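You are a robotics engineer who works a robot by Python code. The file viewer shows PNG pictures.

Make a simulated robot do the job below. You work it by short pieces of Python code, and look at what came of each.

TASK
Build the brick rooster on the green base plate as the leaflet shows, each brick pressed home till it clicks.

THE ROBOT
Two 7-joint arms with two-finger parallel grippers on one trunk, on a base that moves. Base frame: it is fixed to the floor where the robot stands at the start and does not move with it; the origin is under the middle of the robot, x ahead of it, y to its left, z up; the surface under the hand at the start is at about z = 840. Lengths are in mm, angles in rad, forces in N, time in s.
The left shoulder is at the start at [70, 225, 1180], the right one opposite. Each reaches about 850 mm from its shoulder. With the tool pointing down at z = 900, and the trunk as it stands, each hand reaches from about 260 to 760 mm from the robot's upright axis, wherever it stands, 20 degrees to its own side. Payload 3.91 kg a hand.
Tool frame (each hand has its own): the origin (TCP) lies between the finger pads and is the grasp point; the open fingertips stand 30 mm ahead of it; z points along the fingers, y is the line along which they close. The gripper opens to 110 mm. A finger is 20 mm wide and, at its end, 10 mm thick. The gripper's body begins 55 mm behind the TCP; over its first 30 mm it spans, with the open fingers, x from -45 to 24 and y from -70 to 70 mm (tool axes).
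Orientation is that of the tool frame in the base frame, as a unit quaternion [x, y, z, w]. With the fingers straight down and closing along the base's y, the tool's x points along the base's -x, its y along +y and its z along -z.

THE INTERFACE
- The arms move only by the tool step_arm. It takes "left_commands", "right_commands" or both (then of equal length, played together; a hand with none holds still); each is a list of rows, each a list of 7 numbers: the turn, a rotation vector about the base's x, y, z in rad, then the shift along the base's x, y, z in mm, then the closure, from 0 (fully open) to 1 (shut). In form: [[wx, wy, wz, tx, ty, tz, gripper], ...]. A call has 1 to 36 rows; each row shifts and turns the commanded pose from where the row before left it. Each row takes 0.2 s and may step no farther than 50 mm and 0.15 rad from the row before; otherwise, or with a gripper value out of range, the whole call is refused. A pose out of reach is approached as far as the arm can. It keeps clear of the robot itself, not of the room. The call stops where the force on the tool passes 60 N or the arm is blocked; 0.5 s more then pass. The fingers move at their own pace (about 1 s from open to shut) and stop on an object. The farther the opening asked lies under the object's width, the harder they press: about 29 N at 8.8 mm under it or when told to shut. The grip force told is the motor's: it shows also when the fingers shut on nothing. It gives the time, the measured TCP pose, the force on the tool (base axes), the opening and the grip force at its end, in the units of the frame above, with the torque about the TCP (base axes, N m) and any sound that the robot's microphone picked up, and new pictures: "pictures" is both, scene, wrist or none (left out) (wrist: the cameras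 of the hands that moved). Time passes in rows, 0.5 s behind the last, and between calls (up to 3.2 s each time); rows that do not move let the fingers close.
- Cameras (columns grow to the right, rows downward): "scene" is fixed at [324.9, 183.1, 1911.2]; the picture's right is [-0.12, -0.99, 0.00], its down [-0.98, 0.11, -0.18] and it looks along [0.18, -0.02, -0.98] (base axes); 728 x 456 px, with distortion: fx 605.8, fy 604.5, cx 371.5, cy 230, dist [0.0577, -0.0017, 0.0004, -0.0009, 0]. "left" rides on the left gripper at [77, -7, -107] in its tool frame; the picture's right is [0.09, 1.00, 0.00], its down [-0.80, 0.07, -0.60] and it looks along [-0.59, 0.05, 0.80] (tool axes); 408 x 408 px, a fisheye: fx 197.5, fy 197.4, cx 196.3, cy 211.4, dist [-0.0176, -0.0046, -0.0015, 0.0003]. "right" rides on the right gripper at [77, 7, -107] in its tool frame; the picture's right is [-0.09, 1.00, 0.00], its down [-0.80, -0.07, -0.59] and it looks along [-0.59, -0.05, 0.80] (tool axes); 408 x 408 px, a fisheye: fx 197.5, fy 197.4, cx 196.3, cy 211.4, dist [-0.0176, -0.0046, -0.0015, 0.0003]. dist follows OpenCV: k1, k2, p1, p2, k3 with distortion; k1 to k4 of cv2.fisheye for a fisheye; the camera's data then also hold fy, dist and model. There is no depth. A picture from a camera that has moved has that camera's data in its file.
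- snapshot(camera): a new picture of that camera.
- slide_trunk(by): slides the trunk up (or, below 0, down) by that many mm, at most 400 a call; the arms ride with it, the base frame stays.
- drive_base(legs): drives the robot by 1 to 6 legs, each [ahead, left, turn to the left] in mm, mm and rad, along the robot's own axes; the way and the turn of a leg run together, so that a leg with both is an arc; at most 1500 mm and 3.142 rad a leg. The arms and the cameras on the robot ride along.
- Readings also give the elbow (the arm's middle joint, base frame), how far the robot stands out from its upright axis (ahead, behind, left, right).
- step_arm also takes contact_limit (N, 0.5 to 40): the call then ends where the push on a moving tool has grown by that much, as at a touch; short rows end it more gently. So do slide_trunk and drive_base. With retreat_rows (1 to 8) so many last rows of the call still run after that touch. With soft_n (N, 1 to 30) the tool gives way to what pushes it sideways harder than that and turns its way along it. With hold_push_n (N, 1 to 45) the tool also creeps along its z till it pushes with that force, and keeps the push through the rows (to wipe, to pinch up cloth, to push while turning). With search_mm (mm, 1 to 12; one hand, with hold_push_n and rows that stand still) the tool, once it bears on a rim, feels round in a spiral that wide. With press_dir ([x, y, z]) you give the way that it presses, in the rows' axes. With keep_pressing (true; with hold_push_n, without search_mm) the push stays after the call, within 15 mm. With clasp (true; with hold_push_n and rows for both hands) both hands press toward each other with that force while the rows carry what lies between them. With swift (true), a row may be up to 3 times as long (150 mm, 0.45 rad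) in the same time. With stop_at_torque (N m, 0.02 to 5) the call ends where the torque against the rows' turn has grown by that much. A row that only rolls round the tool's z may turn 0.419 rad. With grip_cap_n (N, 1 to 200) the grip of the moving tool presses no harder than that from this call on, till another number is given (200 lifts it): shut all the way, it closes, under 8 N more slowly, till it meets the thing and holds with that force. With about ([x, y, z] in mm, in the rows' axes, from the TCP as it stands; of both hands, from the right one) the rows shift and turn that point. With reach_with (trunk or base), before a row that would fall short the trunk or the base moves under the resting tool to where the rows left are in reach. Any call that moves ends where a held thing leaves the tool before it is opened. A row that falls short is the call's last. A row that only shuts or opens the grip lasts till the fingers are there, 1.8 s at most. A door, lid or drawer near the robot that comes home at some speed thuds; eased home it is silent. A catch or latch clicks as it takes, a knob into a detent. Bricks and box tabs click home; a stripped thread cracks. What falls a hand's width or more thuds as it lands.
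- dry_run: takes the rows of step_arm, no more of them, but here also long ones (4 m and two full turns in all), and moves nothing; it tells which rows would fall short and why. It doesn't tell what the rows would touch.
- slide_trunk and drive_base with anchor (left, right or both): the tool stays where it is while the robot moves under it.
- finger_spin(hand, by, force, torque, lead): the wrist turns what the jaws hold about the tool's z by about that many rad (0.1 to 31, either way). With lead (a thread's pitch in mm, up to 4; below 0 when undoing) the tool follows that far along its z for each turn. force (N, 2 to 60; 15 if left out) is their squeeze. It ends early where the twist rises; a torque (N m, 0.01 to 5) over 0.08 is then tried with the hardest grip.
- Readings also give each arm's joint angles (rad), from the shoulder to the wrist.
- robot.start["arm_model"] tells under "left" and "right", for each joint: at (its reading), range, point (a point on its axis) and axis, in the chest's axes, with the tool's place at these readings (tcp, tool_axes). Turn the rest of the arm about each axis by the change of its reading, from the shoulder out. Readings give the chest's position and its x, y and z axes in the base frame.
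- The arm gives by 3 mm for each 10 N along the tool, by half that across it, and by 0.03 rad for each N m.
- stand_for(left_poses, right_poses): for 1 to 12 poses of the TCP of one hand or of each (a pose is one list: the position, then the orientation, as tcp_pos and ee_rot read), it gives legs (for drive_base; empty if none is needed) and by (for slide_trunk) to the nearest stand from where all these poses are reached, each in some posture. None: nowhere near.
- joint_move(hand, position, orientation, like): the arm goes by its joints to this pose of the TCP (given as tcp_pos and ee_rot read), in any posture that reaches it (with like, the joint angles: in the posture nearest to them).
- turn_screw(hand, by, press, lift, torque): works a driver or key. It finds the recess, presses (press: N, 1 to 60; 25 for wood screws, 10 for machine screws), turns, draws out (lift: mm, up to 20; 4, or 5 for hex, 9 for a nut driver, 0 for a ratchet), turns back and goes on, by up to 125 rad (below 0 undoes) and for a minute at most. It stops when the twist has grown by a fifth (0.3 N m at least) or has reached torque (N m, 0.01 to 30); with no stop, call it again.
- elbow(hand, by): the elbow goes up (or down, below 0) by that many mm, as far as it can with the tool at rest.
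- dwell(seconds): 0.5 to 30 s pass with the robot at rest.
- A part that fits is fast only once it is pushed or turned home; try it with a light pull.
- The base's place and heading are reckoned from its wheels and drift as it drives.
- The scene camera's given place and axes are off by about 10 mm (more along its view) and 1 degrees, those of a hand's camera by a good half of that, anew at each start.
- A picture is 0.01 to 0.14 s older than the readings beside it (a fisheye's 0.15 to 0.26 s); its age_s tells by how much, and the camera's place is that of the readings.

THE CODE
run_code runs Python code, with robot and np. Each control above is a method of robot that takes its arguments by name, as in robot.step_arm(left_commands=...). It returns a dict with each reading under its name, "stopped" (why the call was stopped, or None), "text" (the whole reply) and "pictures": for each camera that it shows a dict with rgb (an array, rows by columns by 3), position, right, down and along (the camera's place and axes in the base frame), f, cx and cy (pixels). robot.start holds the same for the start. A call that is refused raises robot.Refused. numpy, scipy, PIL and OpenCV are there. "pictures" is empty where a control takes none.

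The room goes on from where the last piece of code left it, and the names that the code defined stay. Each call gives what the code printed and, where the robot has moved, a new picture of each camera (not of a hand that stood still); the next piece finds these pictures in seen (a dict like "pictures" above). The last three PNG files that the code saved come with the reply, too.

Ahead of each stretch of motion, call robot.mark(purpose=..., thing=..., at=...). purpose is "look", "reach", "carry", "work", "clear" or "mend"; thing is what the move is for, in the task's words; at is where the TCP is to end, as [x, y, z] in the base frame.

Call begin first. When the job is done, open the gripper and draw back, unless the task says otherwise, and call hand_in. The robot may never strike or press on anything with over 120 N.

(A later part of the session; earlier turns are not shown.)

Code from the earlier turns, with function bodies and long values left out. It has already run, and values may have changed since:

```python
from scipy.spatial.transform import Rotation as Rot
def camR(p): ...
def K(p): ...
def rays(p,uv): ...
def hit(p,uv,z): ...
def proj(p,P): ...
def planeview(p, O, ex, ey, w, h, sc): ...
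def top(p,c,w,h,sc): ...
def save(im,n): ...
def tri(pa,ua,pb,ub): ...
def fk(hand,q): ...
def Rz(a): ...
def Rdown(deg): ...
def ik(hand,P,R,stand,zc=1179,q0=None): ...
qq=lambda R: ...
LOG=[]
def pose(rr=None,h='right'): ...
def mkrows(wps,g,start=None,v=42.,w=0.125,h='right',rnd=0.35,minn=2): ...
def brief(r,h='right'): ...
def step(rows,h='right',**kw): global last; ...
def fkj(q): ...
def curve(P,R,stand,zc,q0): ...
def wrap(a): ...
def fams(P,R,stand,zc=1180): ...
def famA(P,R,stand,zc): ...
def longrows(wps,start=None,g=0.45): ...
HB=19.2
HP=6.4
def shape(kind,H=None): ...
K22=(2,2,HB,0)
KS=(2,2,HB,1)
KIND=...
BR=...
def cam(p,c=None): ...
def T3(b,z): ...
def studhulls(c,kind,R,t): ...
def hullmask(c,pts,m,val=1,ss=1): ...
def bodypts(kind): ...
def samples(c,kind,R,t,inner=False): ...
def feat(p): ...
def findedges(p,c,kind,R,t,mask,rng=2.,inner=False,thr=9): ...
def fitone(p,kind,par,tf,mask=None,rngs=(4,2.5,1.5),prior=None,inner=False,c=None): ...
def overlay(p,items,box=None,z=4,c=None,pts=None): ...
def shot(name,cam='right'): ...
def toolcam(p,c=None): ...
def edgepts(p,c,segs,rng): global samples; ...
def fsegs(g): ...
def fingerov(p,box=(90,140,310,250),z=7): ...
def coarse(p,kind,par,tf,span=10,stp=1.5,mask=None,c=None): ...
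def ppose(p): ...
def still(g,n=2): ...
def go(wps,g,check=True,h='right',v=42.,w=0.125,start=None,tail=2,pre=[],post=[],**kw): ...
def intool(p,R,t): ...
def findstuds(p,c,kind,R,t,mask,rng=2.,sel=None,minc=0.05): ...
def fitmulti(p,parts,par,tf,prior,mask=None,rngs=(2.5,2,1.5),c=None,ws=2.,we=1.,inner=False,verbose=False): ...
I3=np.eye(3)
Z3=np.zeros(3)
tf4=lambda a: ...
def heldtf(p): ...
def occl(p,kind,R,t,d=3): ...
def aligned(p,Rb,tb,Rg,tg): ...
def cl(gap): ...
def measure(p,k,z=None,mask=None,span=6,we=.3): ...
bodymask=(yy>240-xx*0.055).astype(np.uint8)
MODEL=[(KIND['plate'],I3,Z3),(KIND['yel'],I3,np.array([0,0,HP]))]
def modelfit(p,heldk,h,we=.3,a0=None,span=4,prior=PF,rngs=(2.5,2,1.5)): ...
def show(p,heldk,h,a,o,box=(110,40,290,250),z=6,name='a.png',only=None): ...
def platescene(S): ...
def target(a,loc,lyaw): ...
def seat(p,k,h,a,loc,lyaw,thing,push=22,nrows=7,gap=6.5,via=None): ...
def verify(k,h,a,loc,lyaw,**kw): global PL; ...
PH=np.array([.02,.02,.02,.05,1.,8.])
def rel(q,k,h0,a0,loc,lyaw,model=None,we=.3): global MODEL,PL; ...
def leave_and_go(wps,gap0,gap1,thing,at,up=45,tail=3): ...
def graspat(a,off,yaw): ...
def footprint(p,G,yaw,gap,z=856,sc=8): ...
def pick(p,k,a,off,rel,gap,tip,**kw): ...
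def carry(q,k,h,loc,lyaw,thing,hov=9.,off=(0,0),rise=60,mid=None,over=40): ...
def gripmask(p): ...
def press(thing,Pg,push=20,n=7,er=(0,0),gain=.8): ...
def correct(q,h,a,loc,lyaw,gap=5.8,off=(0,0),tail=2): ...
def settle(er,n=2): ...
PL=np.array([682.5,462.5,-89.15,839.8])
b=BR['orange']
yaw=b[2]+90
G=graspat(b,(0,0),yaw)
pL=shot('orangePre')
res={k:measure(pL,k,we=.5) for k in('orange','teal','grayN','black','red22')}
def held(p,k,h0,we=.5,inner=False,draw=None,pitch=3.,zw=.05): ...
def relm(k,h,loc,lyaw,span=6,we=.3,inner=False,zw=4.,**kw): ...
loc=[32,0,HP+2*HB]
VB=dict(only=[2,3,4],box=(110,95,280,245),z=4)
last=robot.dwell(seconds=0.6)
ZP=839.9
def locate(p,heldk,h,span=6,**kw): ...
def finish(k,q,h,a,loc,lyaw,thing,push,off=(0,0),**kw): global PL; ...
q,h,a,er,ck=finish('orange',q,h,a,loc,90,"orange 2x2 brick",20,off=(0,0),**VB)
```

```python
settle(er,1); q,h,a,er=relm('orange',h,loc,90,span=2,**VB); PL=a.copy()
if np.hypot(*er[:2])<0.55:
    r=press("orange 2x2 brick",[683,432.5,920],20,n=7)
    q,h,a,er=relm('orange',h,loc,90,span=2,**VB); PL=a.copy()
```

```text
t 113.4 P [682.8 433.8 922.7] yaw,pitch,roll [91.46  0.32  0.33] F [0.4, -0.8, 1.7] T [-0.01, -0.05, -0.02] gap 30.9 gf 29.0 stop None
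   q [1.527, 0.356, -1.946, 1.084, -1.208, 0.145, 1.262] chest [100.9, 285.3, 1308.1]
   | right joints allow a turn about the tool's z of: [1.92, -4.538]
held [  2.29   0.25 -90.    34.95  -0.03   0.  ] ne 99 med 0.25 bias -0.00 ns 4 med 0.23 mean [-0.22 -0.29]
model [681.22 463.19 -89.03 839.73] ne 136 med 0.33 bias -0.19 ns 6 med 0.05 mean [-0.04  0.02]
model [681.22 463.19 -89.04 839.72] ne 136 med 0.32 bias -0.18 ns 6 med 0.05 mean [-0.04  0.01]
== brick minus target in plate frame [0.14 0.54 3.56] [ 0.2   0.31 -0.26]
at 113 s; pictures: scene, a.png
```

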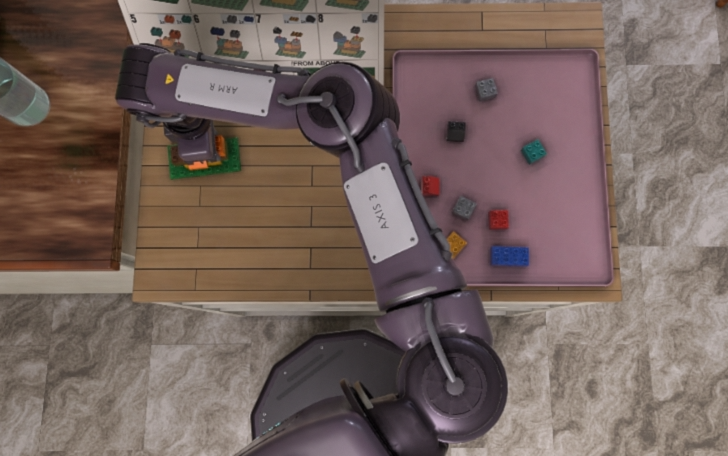

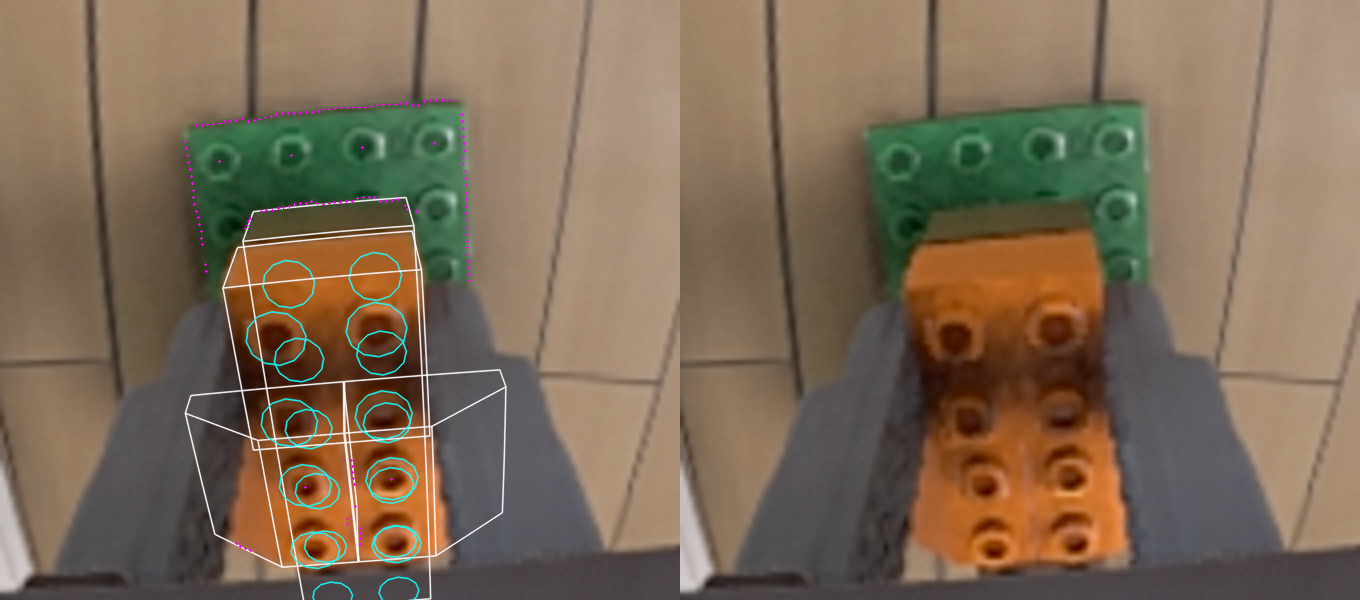

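```python
r=press("orange 2x2 brick",[683,433,920],20,n=7)
q,h,a,er=relm('orange',h,loc,90,span=2,**VB); PL=a.copy()
```

```text
t 115.0 P [681.2 434.  918.8] yaw,pitch,roll [91.3  -0.08  0.24] F [-3.6, -3.2, 21.4] T [0.0, 0.0, -0.04] gap 30.9 gf 29.0 stop None
   q [1.513, 0.346, -1.946, 1.058, -1.197, 0.147, 1.248] chest [97.0, 283.9, 1307.6]
   | right joints allow a turn about the tool's z of: [1.92, -4.538]
   | heard: click
held [  2.34   0.26 -90.09  34.94  -0.02   0.  ] ne 102 med 0.25 bias -0.01 ns 4 med 0.24 mean [-0.25 -0.29]
model [680.73 461.66 -89.12 839.52] ne 127 med 0.25 bias -0.16 ns 6 med 0.14 mean [-0.06  0.04]
model [680.73 461.66 -89.12 839.51] ne 127 med 0.25 bias -0.16 ns 6 med 0.14 mean [-0.06  0.04]
== brick minus target in plate frame [-0.52  0.12 -0.88] [ 0.25  0.27 -0.07]
at 115 s; pictures: scene, right, a.png
```

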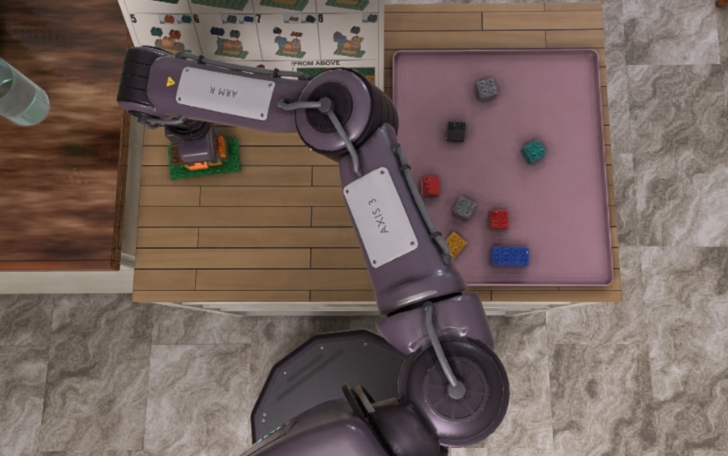

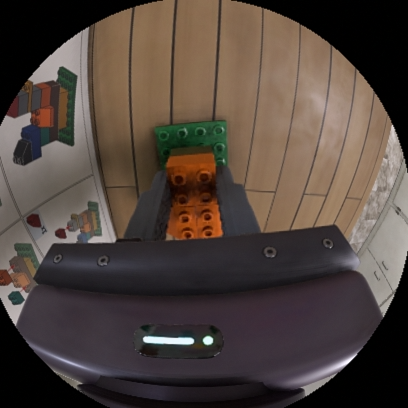

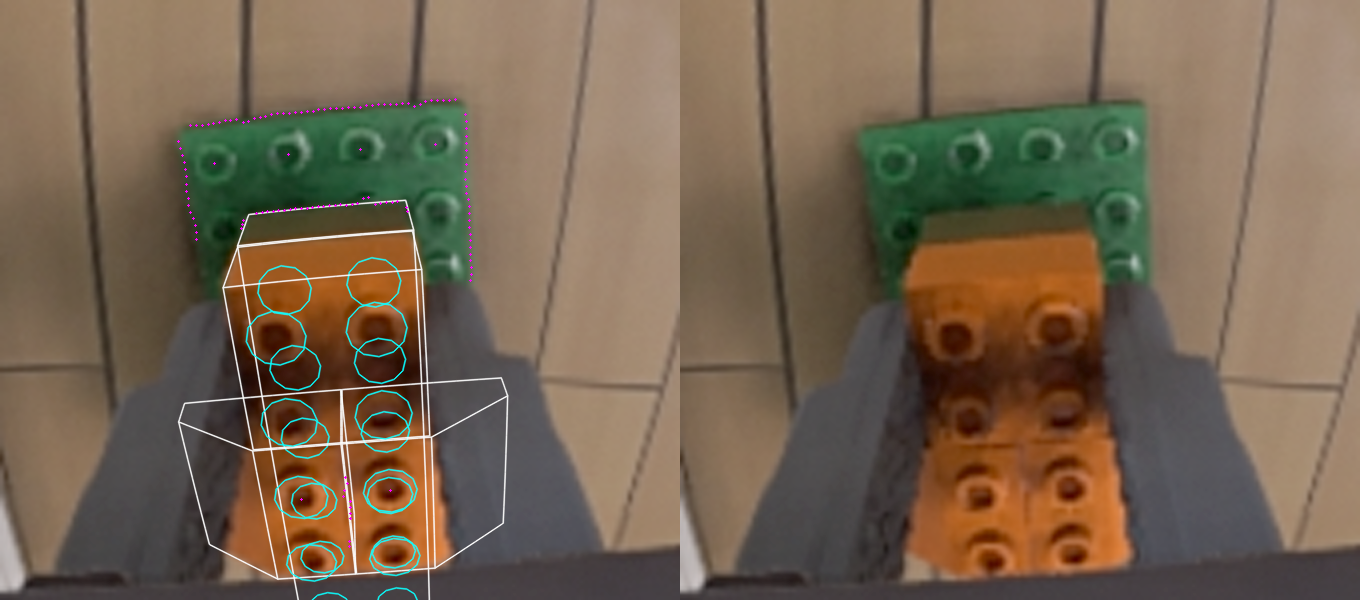

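```python
PL=np.array([681.5,462.,-89.1,839.9]); MODEL.append((K22,I3,np.array([32,0,HP+2*HB])))
b=BR['teal']; yaw=b[2]+90; G=graspat(b,(0,0),yaw)
leave_and_go([(G+[0,0,955],Rdown(yaw)),(G+[0,0,915],Rdown(yaw))],46,48,("orange 2x2 brick","teal 2x2 brick"),G+[0,0,880],up=45)
pM=shot('tealPre')
a=measure(pM,'teal',we=.5); assert np.hypot(*(a[:2]-b[:2]))<4 and abs(a[3]-845)<2.5
q,h=pick(pM,'teal',a,(0,0),90,48,5)
assert 28<last['right_finger_gap']<33 and abs(last['right_ft_force'][2])<4
loc=[-32,0,HP+2*HB]
carry(q,'teal',h,loc,90,"teal 2x2 brick",hov=9,off=(-3.5,0),rise=65,over=45)
VB=dict(only=[3,4,5],box=(110,60,280,230),z=4)
q,h,a,er=relm('teal',h,loc,90,zw=.5,**VB)
```

```text
t 120.8 P [ 624.6 -131.5  913.5] yaw,pitch,roll [111.03   0.03  -0.16] F [-0.3, -0.4, -0.1] T [0.02, 0.02, 0.01] gap 47.4 gf 0.0 stop None
   q [1.573, 1.838, -2.005, 1.525, -1.133, 0.019, -0.155] chest [99.3, 280.8, 1307.8]
   | right joints allow a turn about the tool's z of: [3.316, -2.967]
teal [ 623.03 -131.53   21.25] -> [ 622.36 -129.85   21.51  844.75] ne 94 med 0.18 bias -0.03 ns 4 med 0.08 mean [ 0.06 -0.1 ]
t 123.1 P [ 623.4 -131.   880.2] yaw,pitch,roll [111.51  -0.12   0.22] F [0.1, 0.3, 0.9] T [0.0, 0.0, 0.0] gap 30.8 gf 29.0 stop None
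   q [1.532, 1.77, -2.101, 1.482, -1.005, 0.058, -0.127] chest [99.4, 280.9, 1307.8]
   | right joints allow a turn about the tool's z of: [3.316, -2.967]
held [  1.91   0.01 -90.15  36.94  -0.01   0.  ] ne 101 med 0.12 bias -0.01 ns 4 med 0.16 mean [-0.05 -0.33]
t 128.8 P [680.6 498.9 931.6] yaw,pitch,roll [90.97 -0.16 -0.  ] F [-0.5, -0.4, -0.6] T [0.02, -0.01, -0.03] gap 30.8 gf 29.4 stop None
   q [1.527, 0.108, -1.997, 0.801, -1.216, 0.262, 1.255] chest [100.2, 285.7, 1306.6]
   | right joints allow a turn about the tool's z of: [2.094, -4.712]
held [  1.37   0.1  -90.2   37.66  -0.03   0.01] ne 97 med 0.34 bias -0.23 ns 3 med 0.33 mean [-0.22 -0.2 ]
model [683.12 462.39 -88.95 840.95] ne 374 med 0.34 bias 0.13 ns 8 med 0.13 mean [-0.22  0.12]
model [683.16 462.42 -89.01 840.87] ne 375 med 0.35 bias 0.15 ns 6 med 0.11 mean [-0.29 -0.04]
== brick minus target in plate frame [-3.23 -2.44  8.05] [-0.15 -0.07  0.07]
at 129 s; pictures: scene, right, a.png
```

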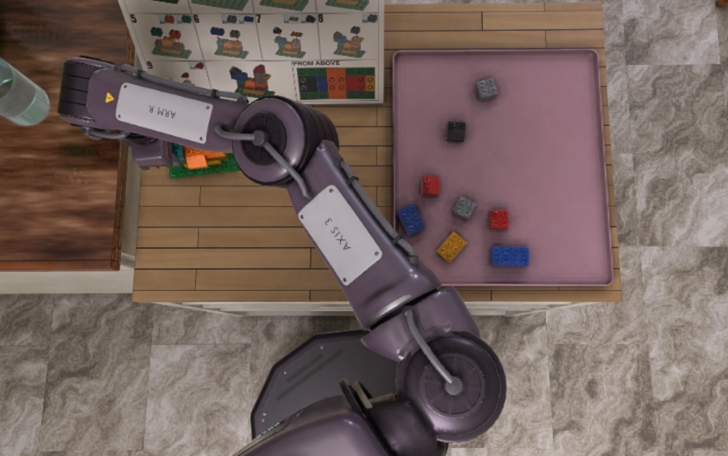

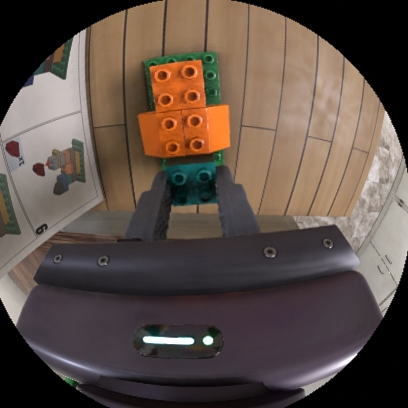

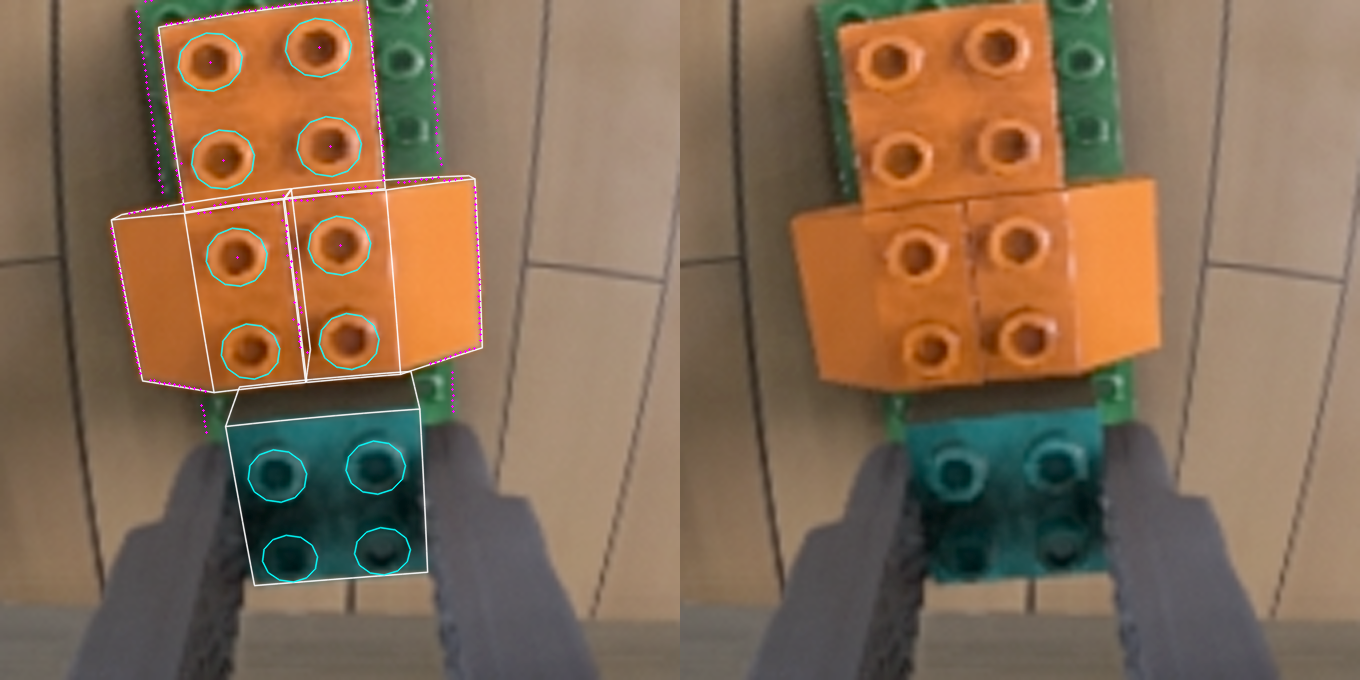

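```python
qg=[x for x in LOG if x['name']=='tealGrip'][-1]
print(ppose(qg)[0]); held(qg,'teal',h,we=.05); held(q,'teal',h,we=.05)
h[3]=36.
def finish(k,q,h,a,loc,lyaw,thing,push,off=(0,0),**kw):
    global PL
    PL=a.copy()
    Pg=correct(q,h,a,loc,lyaw,off=off,gap=6.2)
    q,h,a,er=relm(k,h,loc,lyaw,span=2,**kw); PL=a.copy()
    if np.hypot(*er[:2])>2.2: return q,h,a,er,False
    if np.hypot(*er[:2])>0.55:
        settle(er,1); q,h,a,er=relm(k,h,loc,lyaw,span=2,**kw); PL=a.copy()
        if np.hypot(*er[:2])>0.75 and er[2]>3.6: return q,h,a,er,False
    r=press(thing,Pg,push,n=7); ck='click' in r['text']
    q,h,a,er=relm(k,h,loc,lyaw,span=2,**kw); PL=a.copy()
    return q,h,a,er,ck
q,h,a,er=relm('teal',h,loc,90,**VB)
q,h,a,er,ck=finish('teal',q,h,a,loc,90,"teal 2x2 brick",20,off=(0,0),**VB); print(ck)
```

```text
[ 623.23 -130.45  881.84]
held [  2.16   0.08 -89.92  36.33   0.     0.  ] ne 102 med 0.15 bias -0.09 ns 4 med 0.18 mean [-0.   -0.22]
held [  2.56   0.53 -88.75  34.87  -0.     0.  ] ne 98 med 0.61 bias -0.55 ns 3 med 0.09 mean [-0.01  0.26]
held [  2.08   0.2  -90.11  36.04  -0.04   0.01] ne 95 med 0.51 bias -0.47 ns 3 med 0.38 mean [-0.26 -0.01]
model [683.12 462.4  -88.94 840.96] ne 372 med 0.35 bias 0.13 ns 8 med 0.13 mean [-0.22  0.13]
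model [683.16 462.42 -89.   840.89] ne 372 med 0.35 bias 0.16 ns 6 med 0.11 mean [-0.29 -0.03]
== brick minus target in plate frame [-2.51 -2.52  9.65] [-0.06 -0.09  0.07]
shift [ 2.57 -2.46 -3.45] turn [0. 0. 0.]
t 129.7 P [683.5 497.9 927.5] yaw,pitch,roll [90.97 -0.16 -0.  ] F [1.2, 1.1, -0.5] T [0.03, 0.01, 0.02] gap 30.8 gf 28.9 stop None
   q [1.52, 0.11, -2.0, 0.792, -1.211, 0.264, 1.246] chest [100.2, 285.9, 1306.5]
   | right joints allow a turn about the tool's z of: [2.094, -4.538]
held [  2.3    0.12 -90.91  36.07  -0.02   0.  ] ne 91 med 0.40 bias -0.26 ns 3 med 0.14 mean [-0.39 -0.36]
model [683.05 461.24 -89.22 840.69] ne 374 med 0.26 bias 0.04 ns 6 med 0.14 mean [-0.23 -0.06]
model [683.04 461.24 -89.21 840.71] ne 373 med 0.26 bias 0.04 ns 6 med 0.14 mean [-0.24 -0.06]
== brick minus target in plate frame [-0.04  0.69  6.36] [-0.82  0.03  0.04]
t 130.6 P [684.2 496.7 924.9] yaw,pitch,roll [90.97 -0.16 -0.  ] F [0.6, 0.3, 0.8] T [-0.02, 0.01, -0.04] gap 30.8 gf 28.8 stop None
   q [1.513, 0.105, -2.004, 0.782, -1.206, 0.264, 1.244] chest [100.2, 285.9, 1306.5]
   | right joints allow a turn about the tool's z of: [2.094, -4.538]
held [  2.27   0.12 -90.94  36.09  -0.02   0.  ] ne 85 med 0.42 bias -0.30 ns 3 med 0.09 mean [-0.35 -0.35]
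model [682.48 463.17 -89.2  839.39] ne 375 med 0.29 bias 0.05 ns 6 med 0.19 mean [-0.27 -0.06]
model [682.48 463.17 -89.21 839.38] ne 375 med 0.29 bias 0.05 ns 6 med 0.19 mean [-0.28 -0.06]
== brick minus target in plate frame [-0.27  0.61  4.18] [-0.82  0.07  0.13]
t 132.2 P [682.8 497.6 920. ] yaw,pitch,roll [90.89  0.32  0.  ] F [-2.5, -2.7, 19.3] T [-0.01, 0.1, 0.0] gap 30.8 gf 28.5 stop None
   q [1.496, 0.073, -2.018, 0.723, -1.206, 0.279, 1.225] chest [99.2, 283.4, 1305.1]
   | right joints allow a turn about the tool's z of: [2.094, -4.538]
   | heard: click
held [  2.33   0.17 -90.71  36.1   -0.02  -0.  ] ne 81 med 0.50 bias -0.21 ns 3 med 0.10 mean [-0.24 -0.39]
model [682.46 462.72 -89.4  840.59] ne 391 med 0.34 bias 0.15 ns 6 med 0.22 mean [-0.34 -0.09]
model [682.45 462.72 -89.4  840.61] ne 391 med 0.34 bias 0.15 ns 6 med 0.22 mean [-0.34 -0.08]
== brick minus target in plate frame [-0.19  0.1  -1.65] [-0.62 -0.02 -0.26]
True
at 132 s; pictures: scene, right, a.png
```

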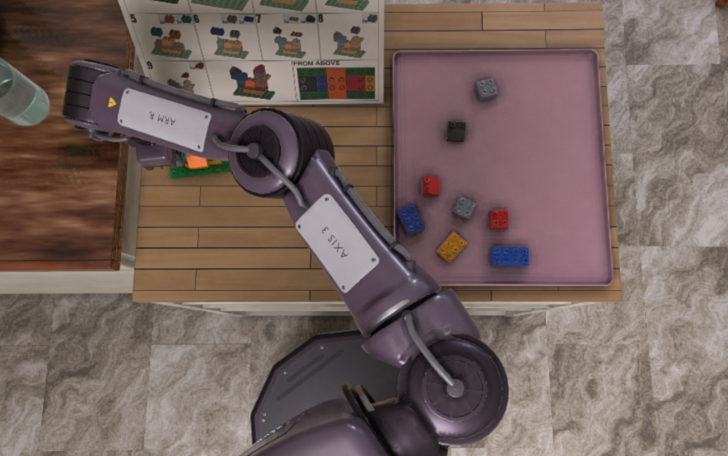

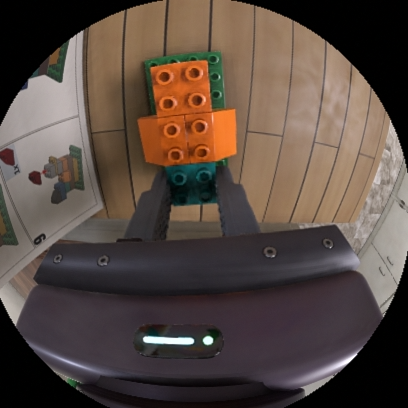

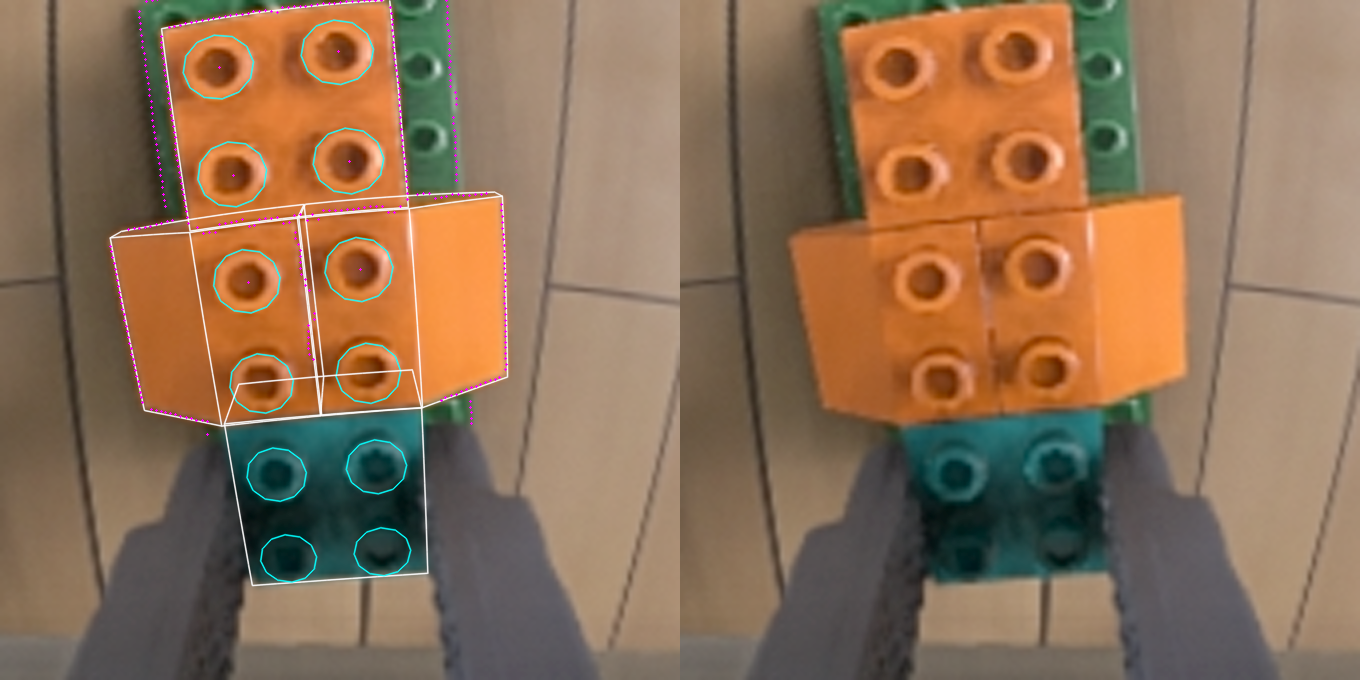

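```python
PL=np.array([682.5,462.5,-89.25,839.9]); MODEL.append((K22,I3,np.array([-32,0,HP+2*HB])))
BR['blue']=[523,108,17.8]
b=BR['blue']; yaw=b[2]; G=graspat(b,(-6,0),yaw)
leave_and_go([(G+[0,0,955],Rdown(yaw)),(G+[0,0,915],Rdown(yaw))],46,44,("teal 2x2 brick","blue 2x3 brick"),G+[0,0,888],up=48)
pN=shot('bluePre')
res={k:measure(pN,k,we=.4) for k in('blue','redS','grayN','ypl')}
save(overlay(pN,[(KIND[k],*tf4(a)) for k,a in res.items() if a is not None],(20,30,320,250),5),'a.png')
a=res['blue']; save(footprint(pN,graspat(a,(-6,0),0),a[2],44),'b.png')
```

```text
t 137.2 P [517.1 105.1 912.2] yaw,pitch,roll [17.61 -0.34 -0.05] F [0.5, 0.0, -0.3] T [-0.03, -0.02, -0.03] gap 44.3 gf 0.1 stop None
   q [1.485, 1.632, -2.018, 2.224, -1.122, -0.314, 2.302] chest [99.6, 282.7, 1305.8]
   | right joints allow a turn about the tool's z of: [0.698, -5.236]
blue [523.  108.   17.8] -> [523.67 104.02  18.91 845.24] ne 98 med 0.23 bias -0.12 ns 6 med 0.11 mean [ 0.04 -0.07]
redS [580.23  66.97 -98.23] -> None None
grayN [534.09   9.7  -34.38] -> [534.03   6.92 -35.15 844.77] ne 39 med 0.24 bias -0.08 ns 4 med 0.07 mean [-0.03 -0.02]
ypl [467.45  40.14 -47.61] -> [467.39  37.64 -47.57 844.67] ne 116 med 0.15 bias -0.08 ns 6 med 0.10 mean [-0.08 -0.01]
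at 137 s; pictures: scene, right, a.png, b.png
```

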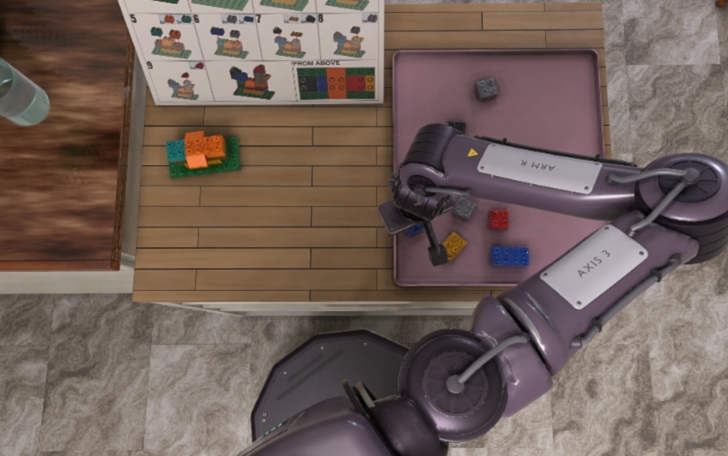

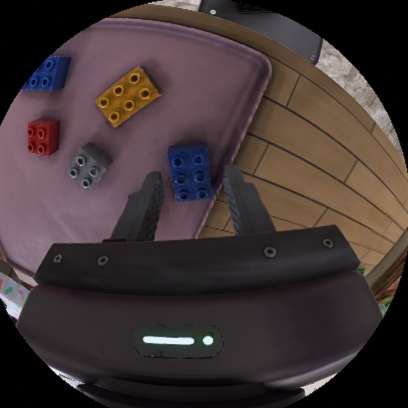

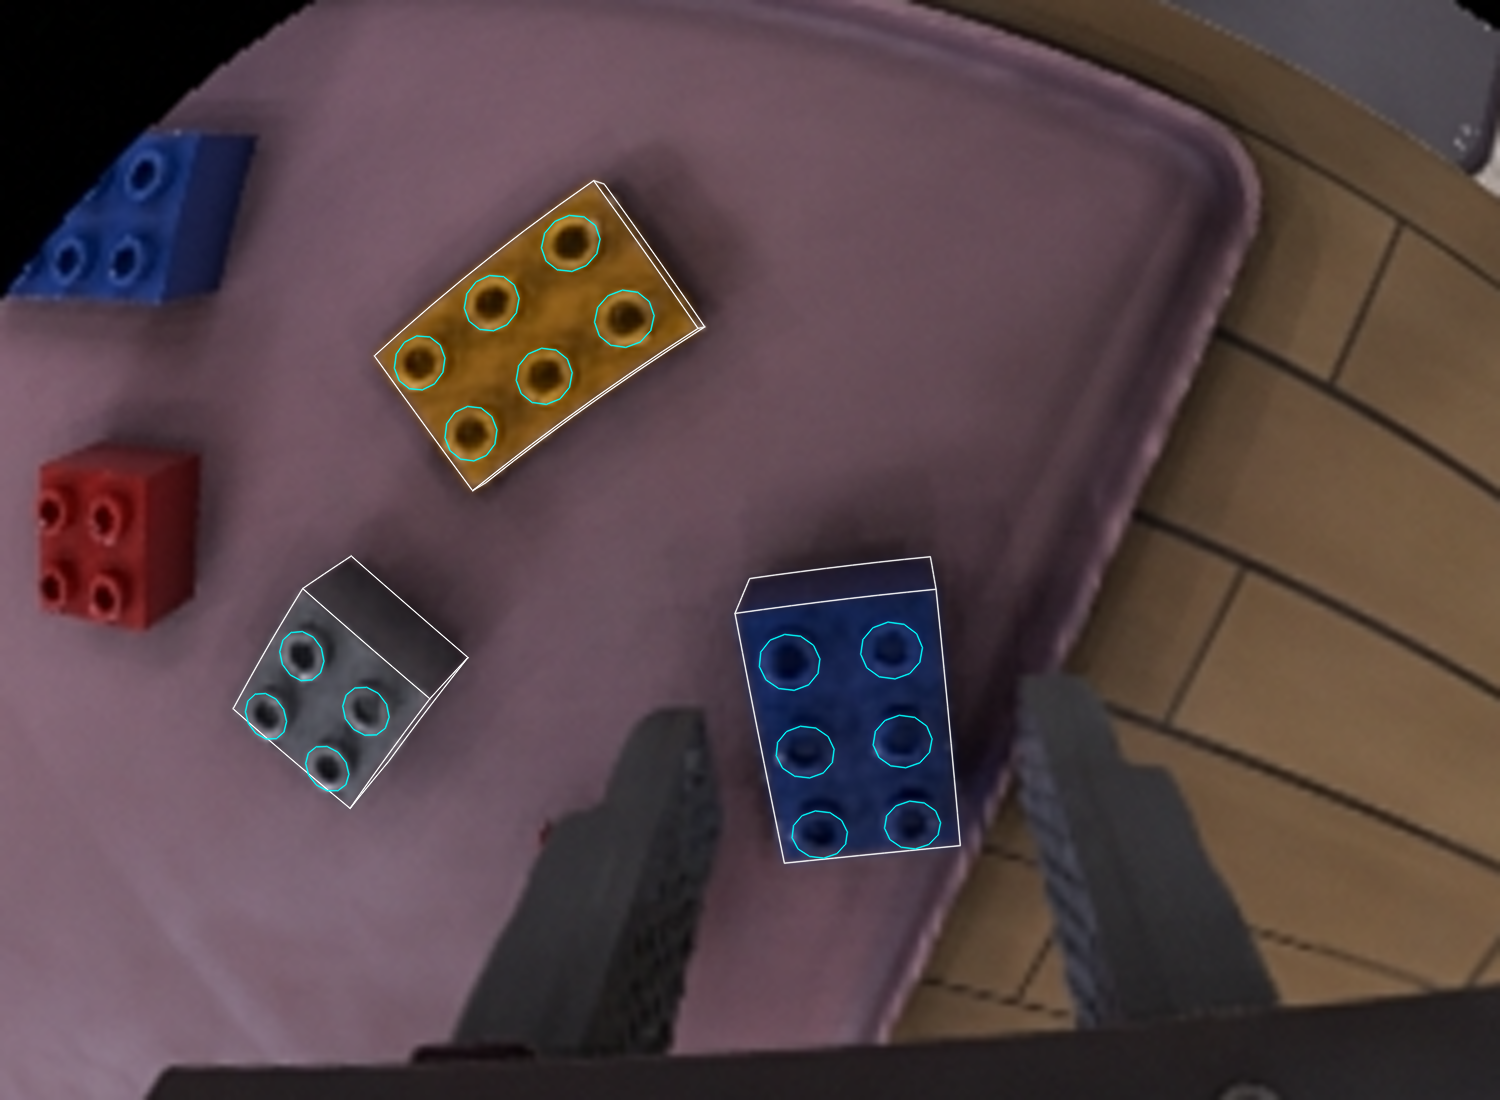

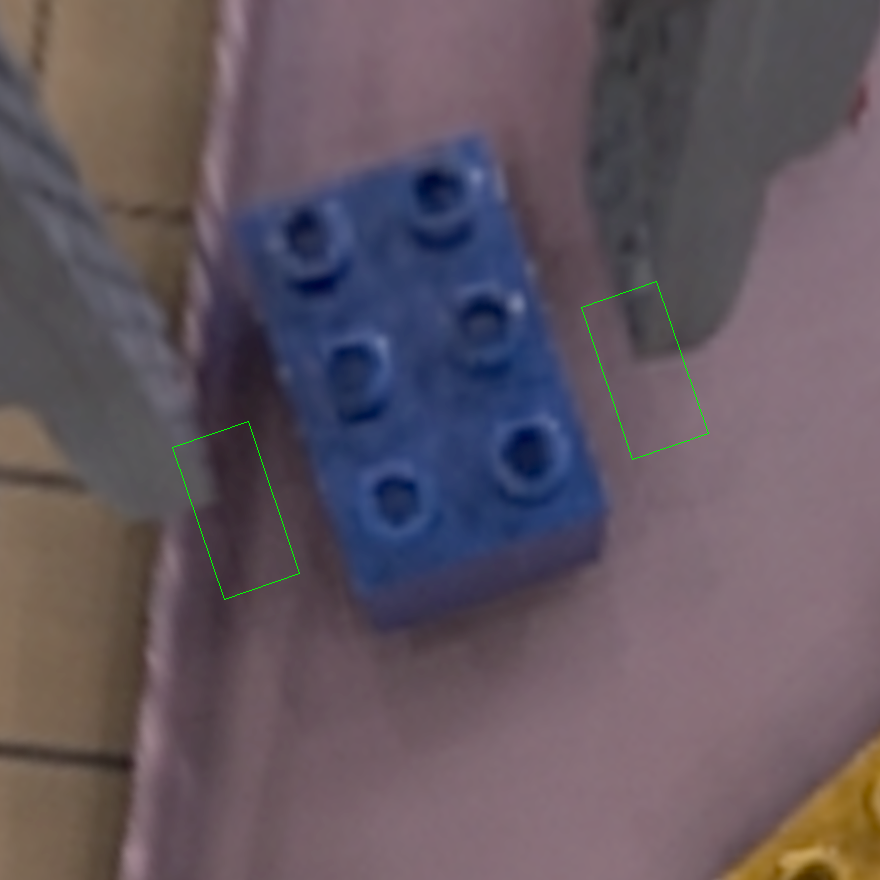

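```python
for k in('blue','grayN','ypl'): BR[k]=list(res[k][:3])
a=res['blue']; a[3]=845.
q,h=pick(pN,'blue',a,(-6,-1),0,44,12.7)
assert 28<last['right_finger_gap']<33 and abs(last['right_ft_force'][2])<4
print('floor says',ppose(q)[0][2]-measure(q,'ypl',we=.4)[3])
D=[None]; h=held(q,'blue',h,we=.3,draw=D); save(D[1],'b.png')
loc=[-40,0,HP+3*HB]
carry(q,'blue',h,loc,180,"blue 2x3 brick",hov=9.5,rise=62,over=32)
VB=dict(only=[3,4,5],box=(110,60,280,240),z=4)
q,h,a,er=relm('blue',h,loc,180,zw=.5,**VB)
```

```text
t 139.3 P [518.2 102.4 890.1] yaw,pitch,roll [19.34  0.11  0.02] F [-0.6, 0.7, 0.1] T [0.04, -0.02, -0.01] gap 30.8 gf 29.2 stop None
   q [1.435, 1.593, -2.053, 2.164, -1.037, -0.326, 2.238] chest [99.6, 283.0, 1305.8]
   | right joints allow a turn about the tool's z of: [0.698, -5.236]
held [-5.77 -0.02 -0.39 45.06 -0.03 -0.  ] ne 116 med 0.19 bias -0.13 ns 6 med 0.18 mean [-0.1  -0.08]
ypl [467.39  37.64 -47.57] -> [467.74  35.59 -47.55 845.49] ne 131 med 0.19 bias -0.09 ns 6 med 0.12 mean [-0.13  0.02]
floor says 44.59805748102349
held [-5.28  0.07 -0.55 44.13 -0.05 -0.  ] ne 117 med 0.32 bias -0.31 ns 6 med 0.10 mean [-0.05 -0.04]
t 143.9 P [680.5 496.2 957.3] yaw,pitch,roll [91.3  0.   0. ] F [-0.3, 0.6, -0.9] T [0.01, 0.06, 0.01] gap 30.8 gf 28.5 stop None
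   q [1.609, 0.138, -2.03, 0.888, -1.229, 0.309, 1.297] chest [100.8, 284.8, 1301.9]
   | right joints allow a turn about the tool's z of: [1.92, -4.712]
held [-5.42  0.23  0.01 44.32 -0.01 -0.  ] ne 124 med 0.25 bias -0.10 ns 6 med 0.14 mean [-0.12 -0.01]
model [684.5  463.06 -89.18 840.93] ne 336 med 0.31 bias 0.09 ns 11 med 0.13 mean [-0.11  0.04]
model [684.53 463.11 -89.31 840.84] ne 335 med 0.34 bias 0.14 ns 8 med 0.12 mean [-0.16 -0.03]
== brick minus target in plate frame [-0.27 -2.51  8.8 ] [ 0.46 -0.04 -0.08]
at 144 s; pictures: scene, right, b.png, a.png
```

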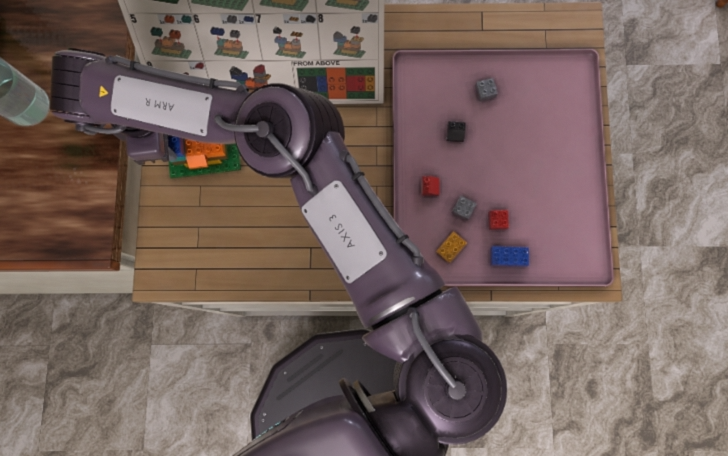

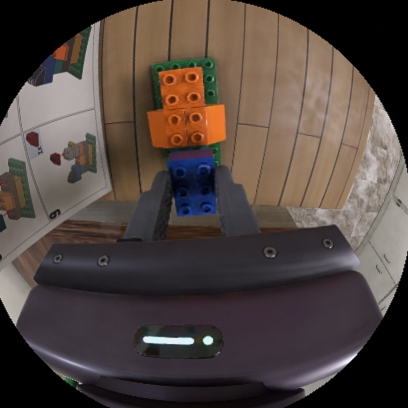

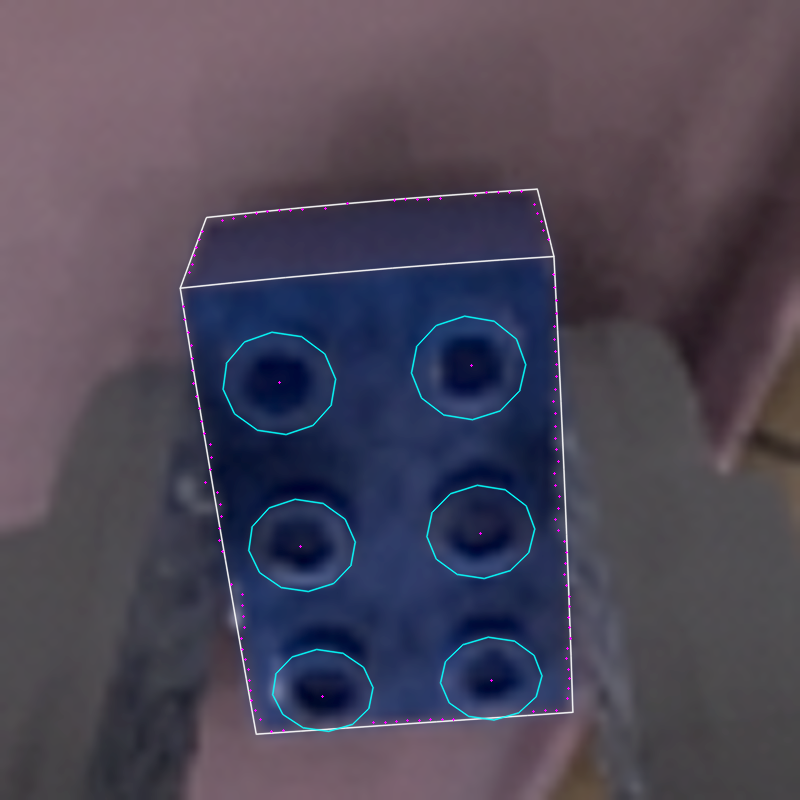

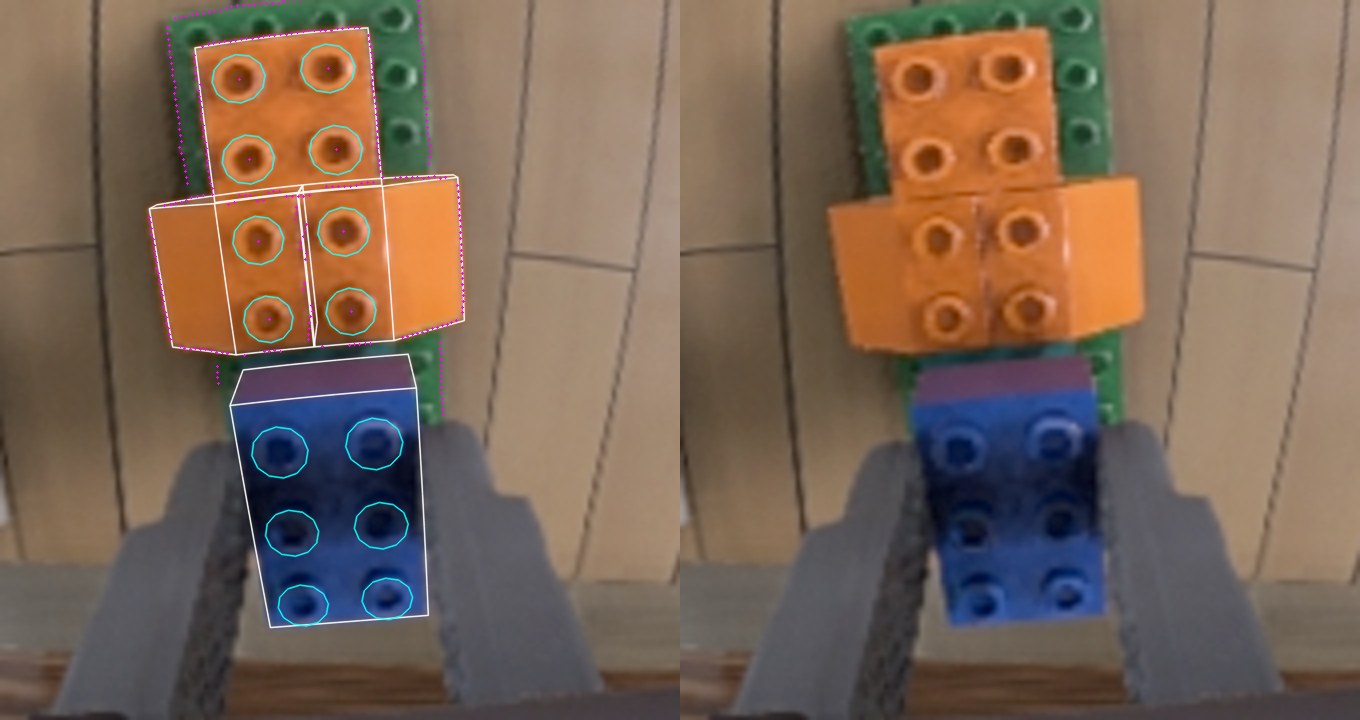

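```python
q,h,a,er,ck=finish('blue',q,h,a,loc,180,"blue 2x3 brick",19,off=(0,-.2),**VB); print(ck)
```

```text
shift [ 2.27 -0.25 -2.6 ] turn [ 0.    0.   -0.46]
t 144.8 P [684.3 496.8 954.5] yaw,pitch,roll [90.81  0.08 -0.08] F [0.6, 0.2, -0.5] T [-0.01, 0.02, -0.02] gap 30.8 gf 28.9 stop None
   q [1.6, 0.127, -2.035, 0.864, -1.227, 0.314, 1.293] chest [100.8, 285.1, 1301.9]
   | right joints allow a turn about the tool's z of: [1.92, -4.712]
held [-5.5   0.23 -0.09 44.34 -0.01 -0.  ] ne 99 med 0.39 bias -0.32 ns 6 med 0.08 mean [-0.09  0.03]
model [683.6  462.81 -89.23 841.  ] ne 320 med 0.35 bias 0.14 ns 9 med 0.14 mean [-0.14  0.01]
model [683.61 462.83 -89.27 840.96] ne 321 med 0.36 bias 0.15 ns 8 med 0.13 mean [-0.16 -0.03]
== brick minus target in plate frame [0.44 0.1  5.58] [-0.15  0.14  0.07]
t 146.4 P [683.9 499.4 951.8] yaw,pitch,roll [90.65  0.08 -0.08] F [-0.8, -3.3, 19.4] T [-0.19, 0.08, -0.01] gap 30.8 gf 29.0 stop None
   q [1.588, 0.108, -2.042, 0.827, -1.225, 0.323, 1.281] chest [98.6, 284.4, 1302.9]
   | right joints allow a turn about the tool's z of: [1.92, -4.712]
held [-5.29  0.25 -0.1  44.31  0.05 -0.  ] ne 125 med 0.64 bias -0.10 ns 6 med 0.27 mean [-0.13 -0.18]
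model [683.23 463.74 -89.29 839.94] ne 323 med 0.33 bias 0.20 ns 8 med 0.16 mean [-0.16 -0.02]
model [683.23 463.74 -89.29 839.95] ne 325 med 0.33 bias 0.20 ns 8 med 0.16 mean [-0.16 -0.02]
== brick minus target in plate frame [ 0.47 -0.37  3.03] [-0.07  0.21 -0.03]
False
at 146 s; pictures: scene, right, a.png
```

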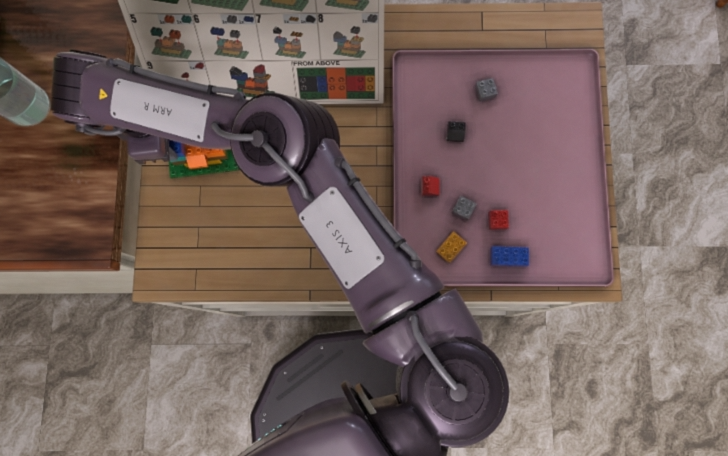

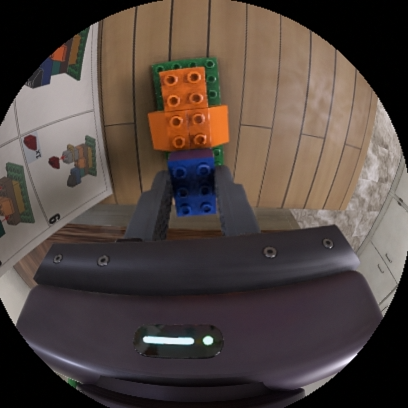

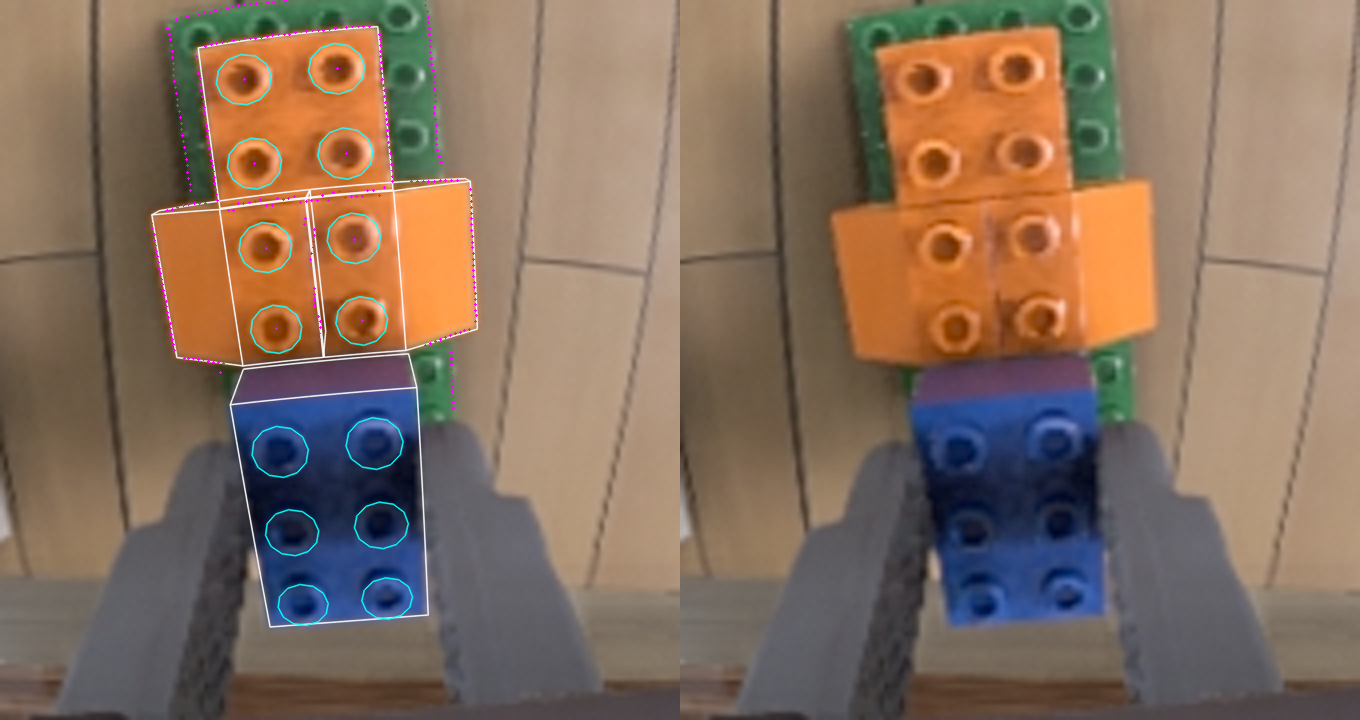

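```python
r=press("blue 2x3 brick",[683.5,498,948],27,n=6)
q,h,a,er=relm('blue',h,loc,180,span=2,**VB); PL=a.copy()
```

```text
t 148.1 P [683.1 498.2 946.5] yaw,pitch,roll [90.65  0.   -0.16] F [-1.5, -1.7, 15.7] T [-0.11, 0.11, 0.01] gap 30.8 gf 28.4 stop None
   q [1.58, 0.106, -2.044, 0.819, -1.216, 0.319, 1.278] chest [98.6, 284.4, 1302.8]
   | right joints allow a turn about the tool's z of: [1.92, -4.712]
   | heard: click
held [-5.46  0.22 -0.12 44.24  0.04 -0.  ] ne 121 med 0.44 bias 0.02 ns 6 med 0.34 mean [-0.18 -0.32]
model [683.05 463.19 -89.36 840.75] ne 338 med 0.30 bias 0.13 ns 8 med 0.14 mean [-0.17 -0.04]
model [683.04 463.18 -89.36 840.78] ne 336 med 0.29 bias 0.12 ns 8 med 0.14 mean [-0.16 -0.05]
== brick minus target in plate frame [-0.63  0.15 -1.78] [-0.06  0.01  0.04]
at 148 s; pictures: scene, right, a.png
```

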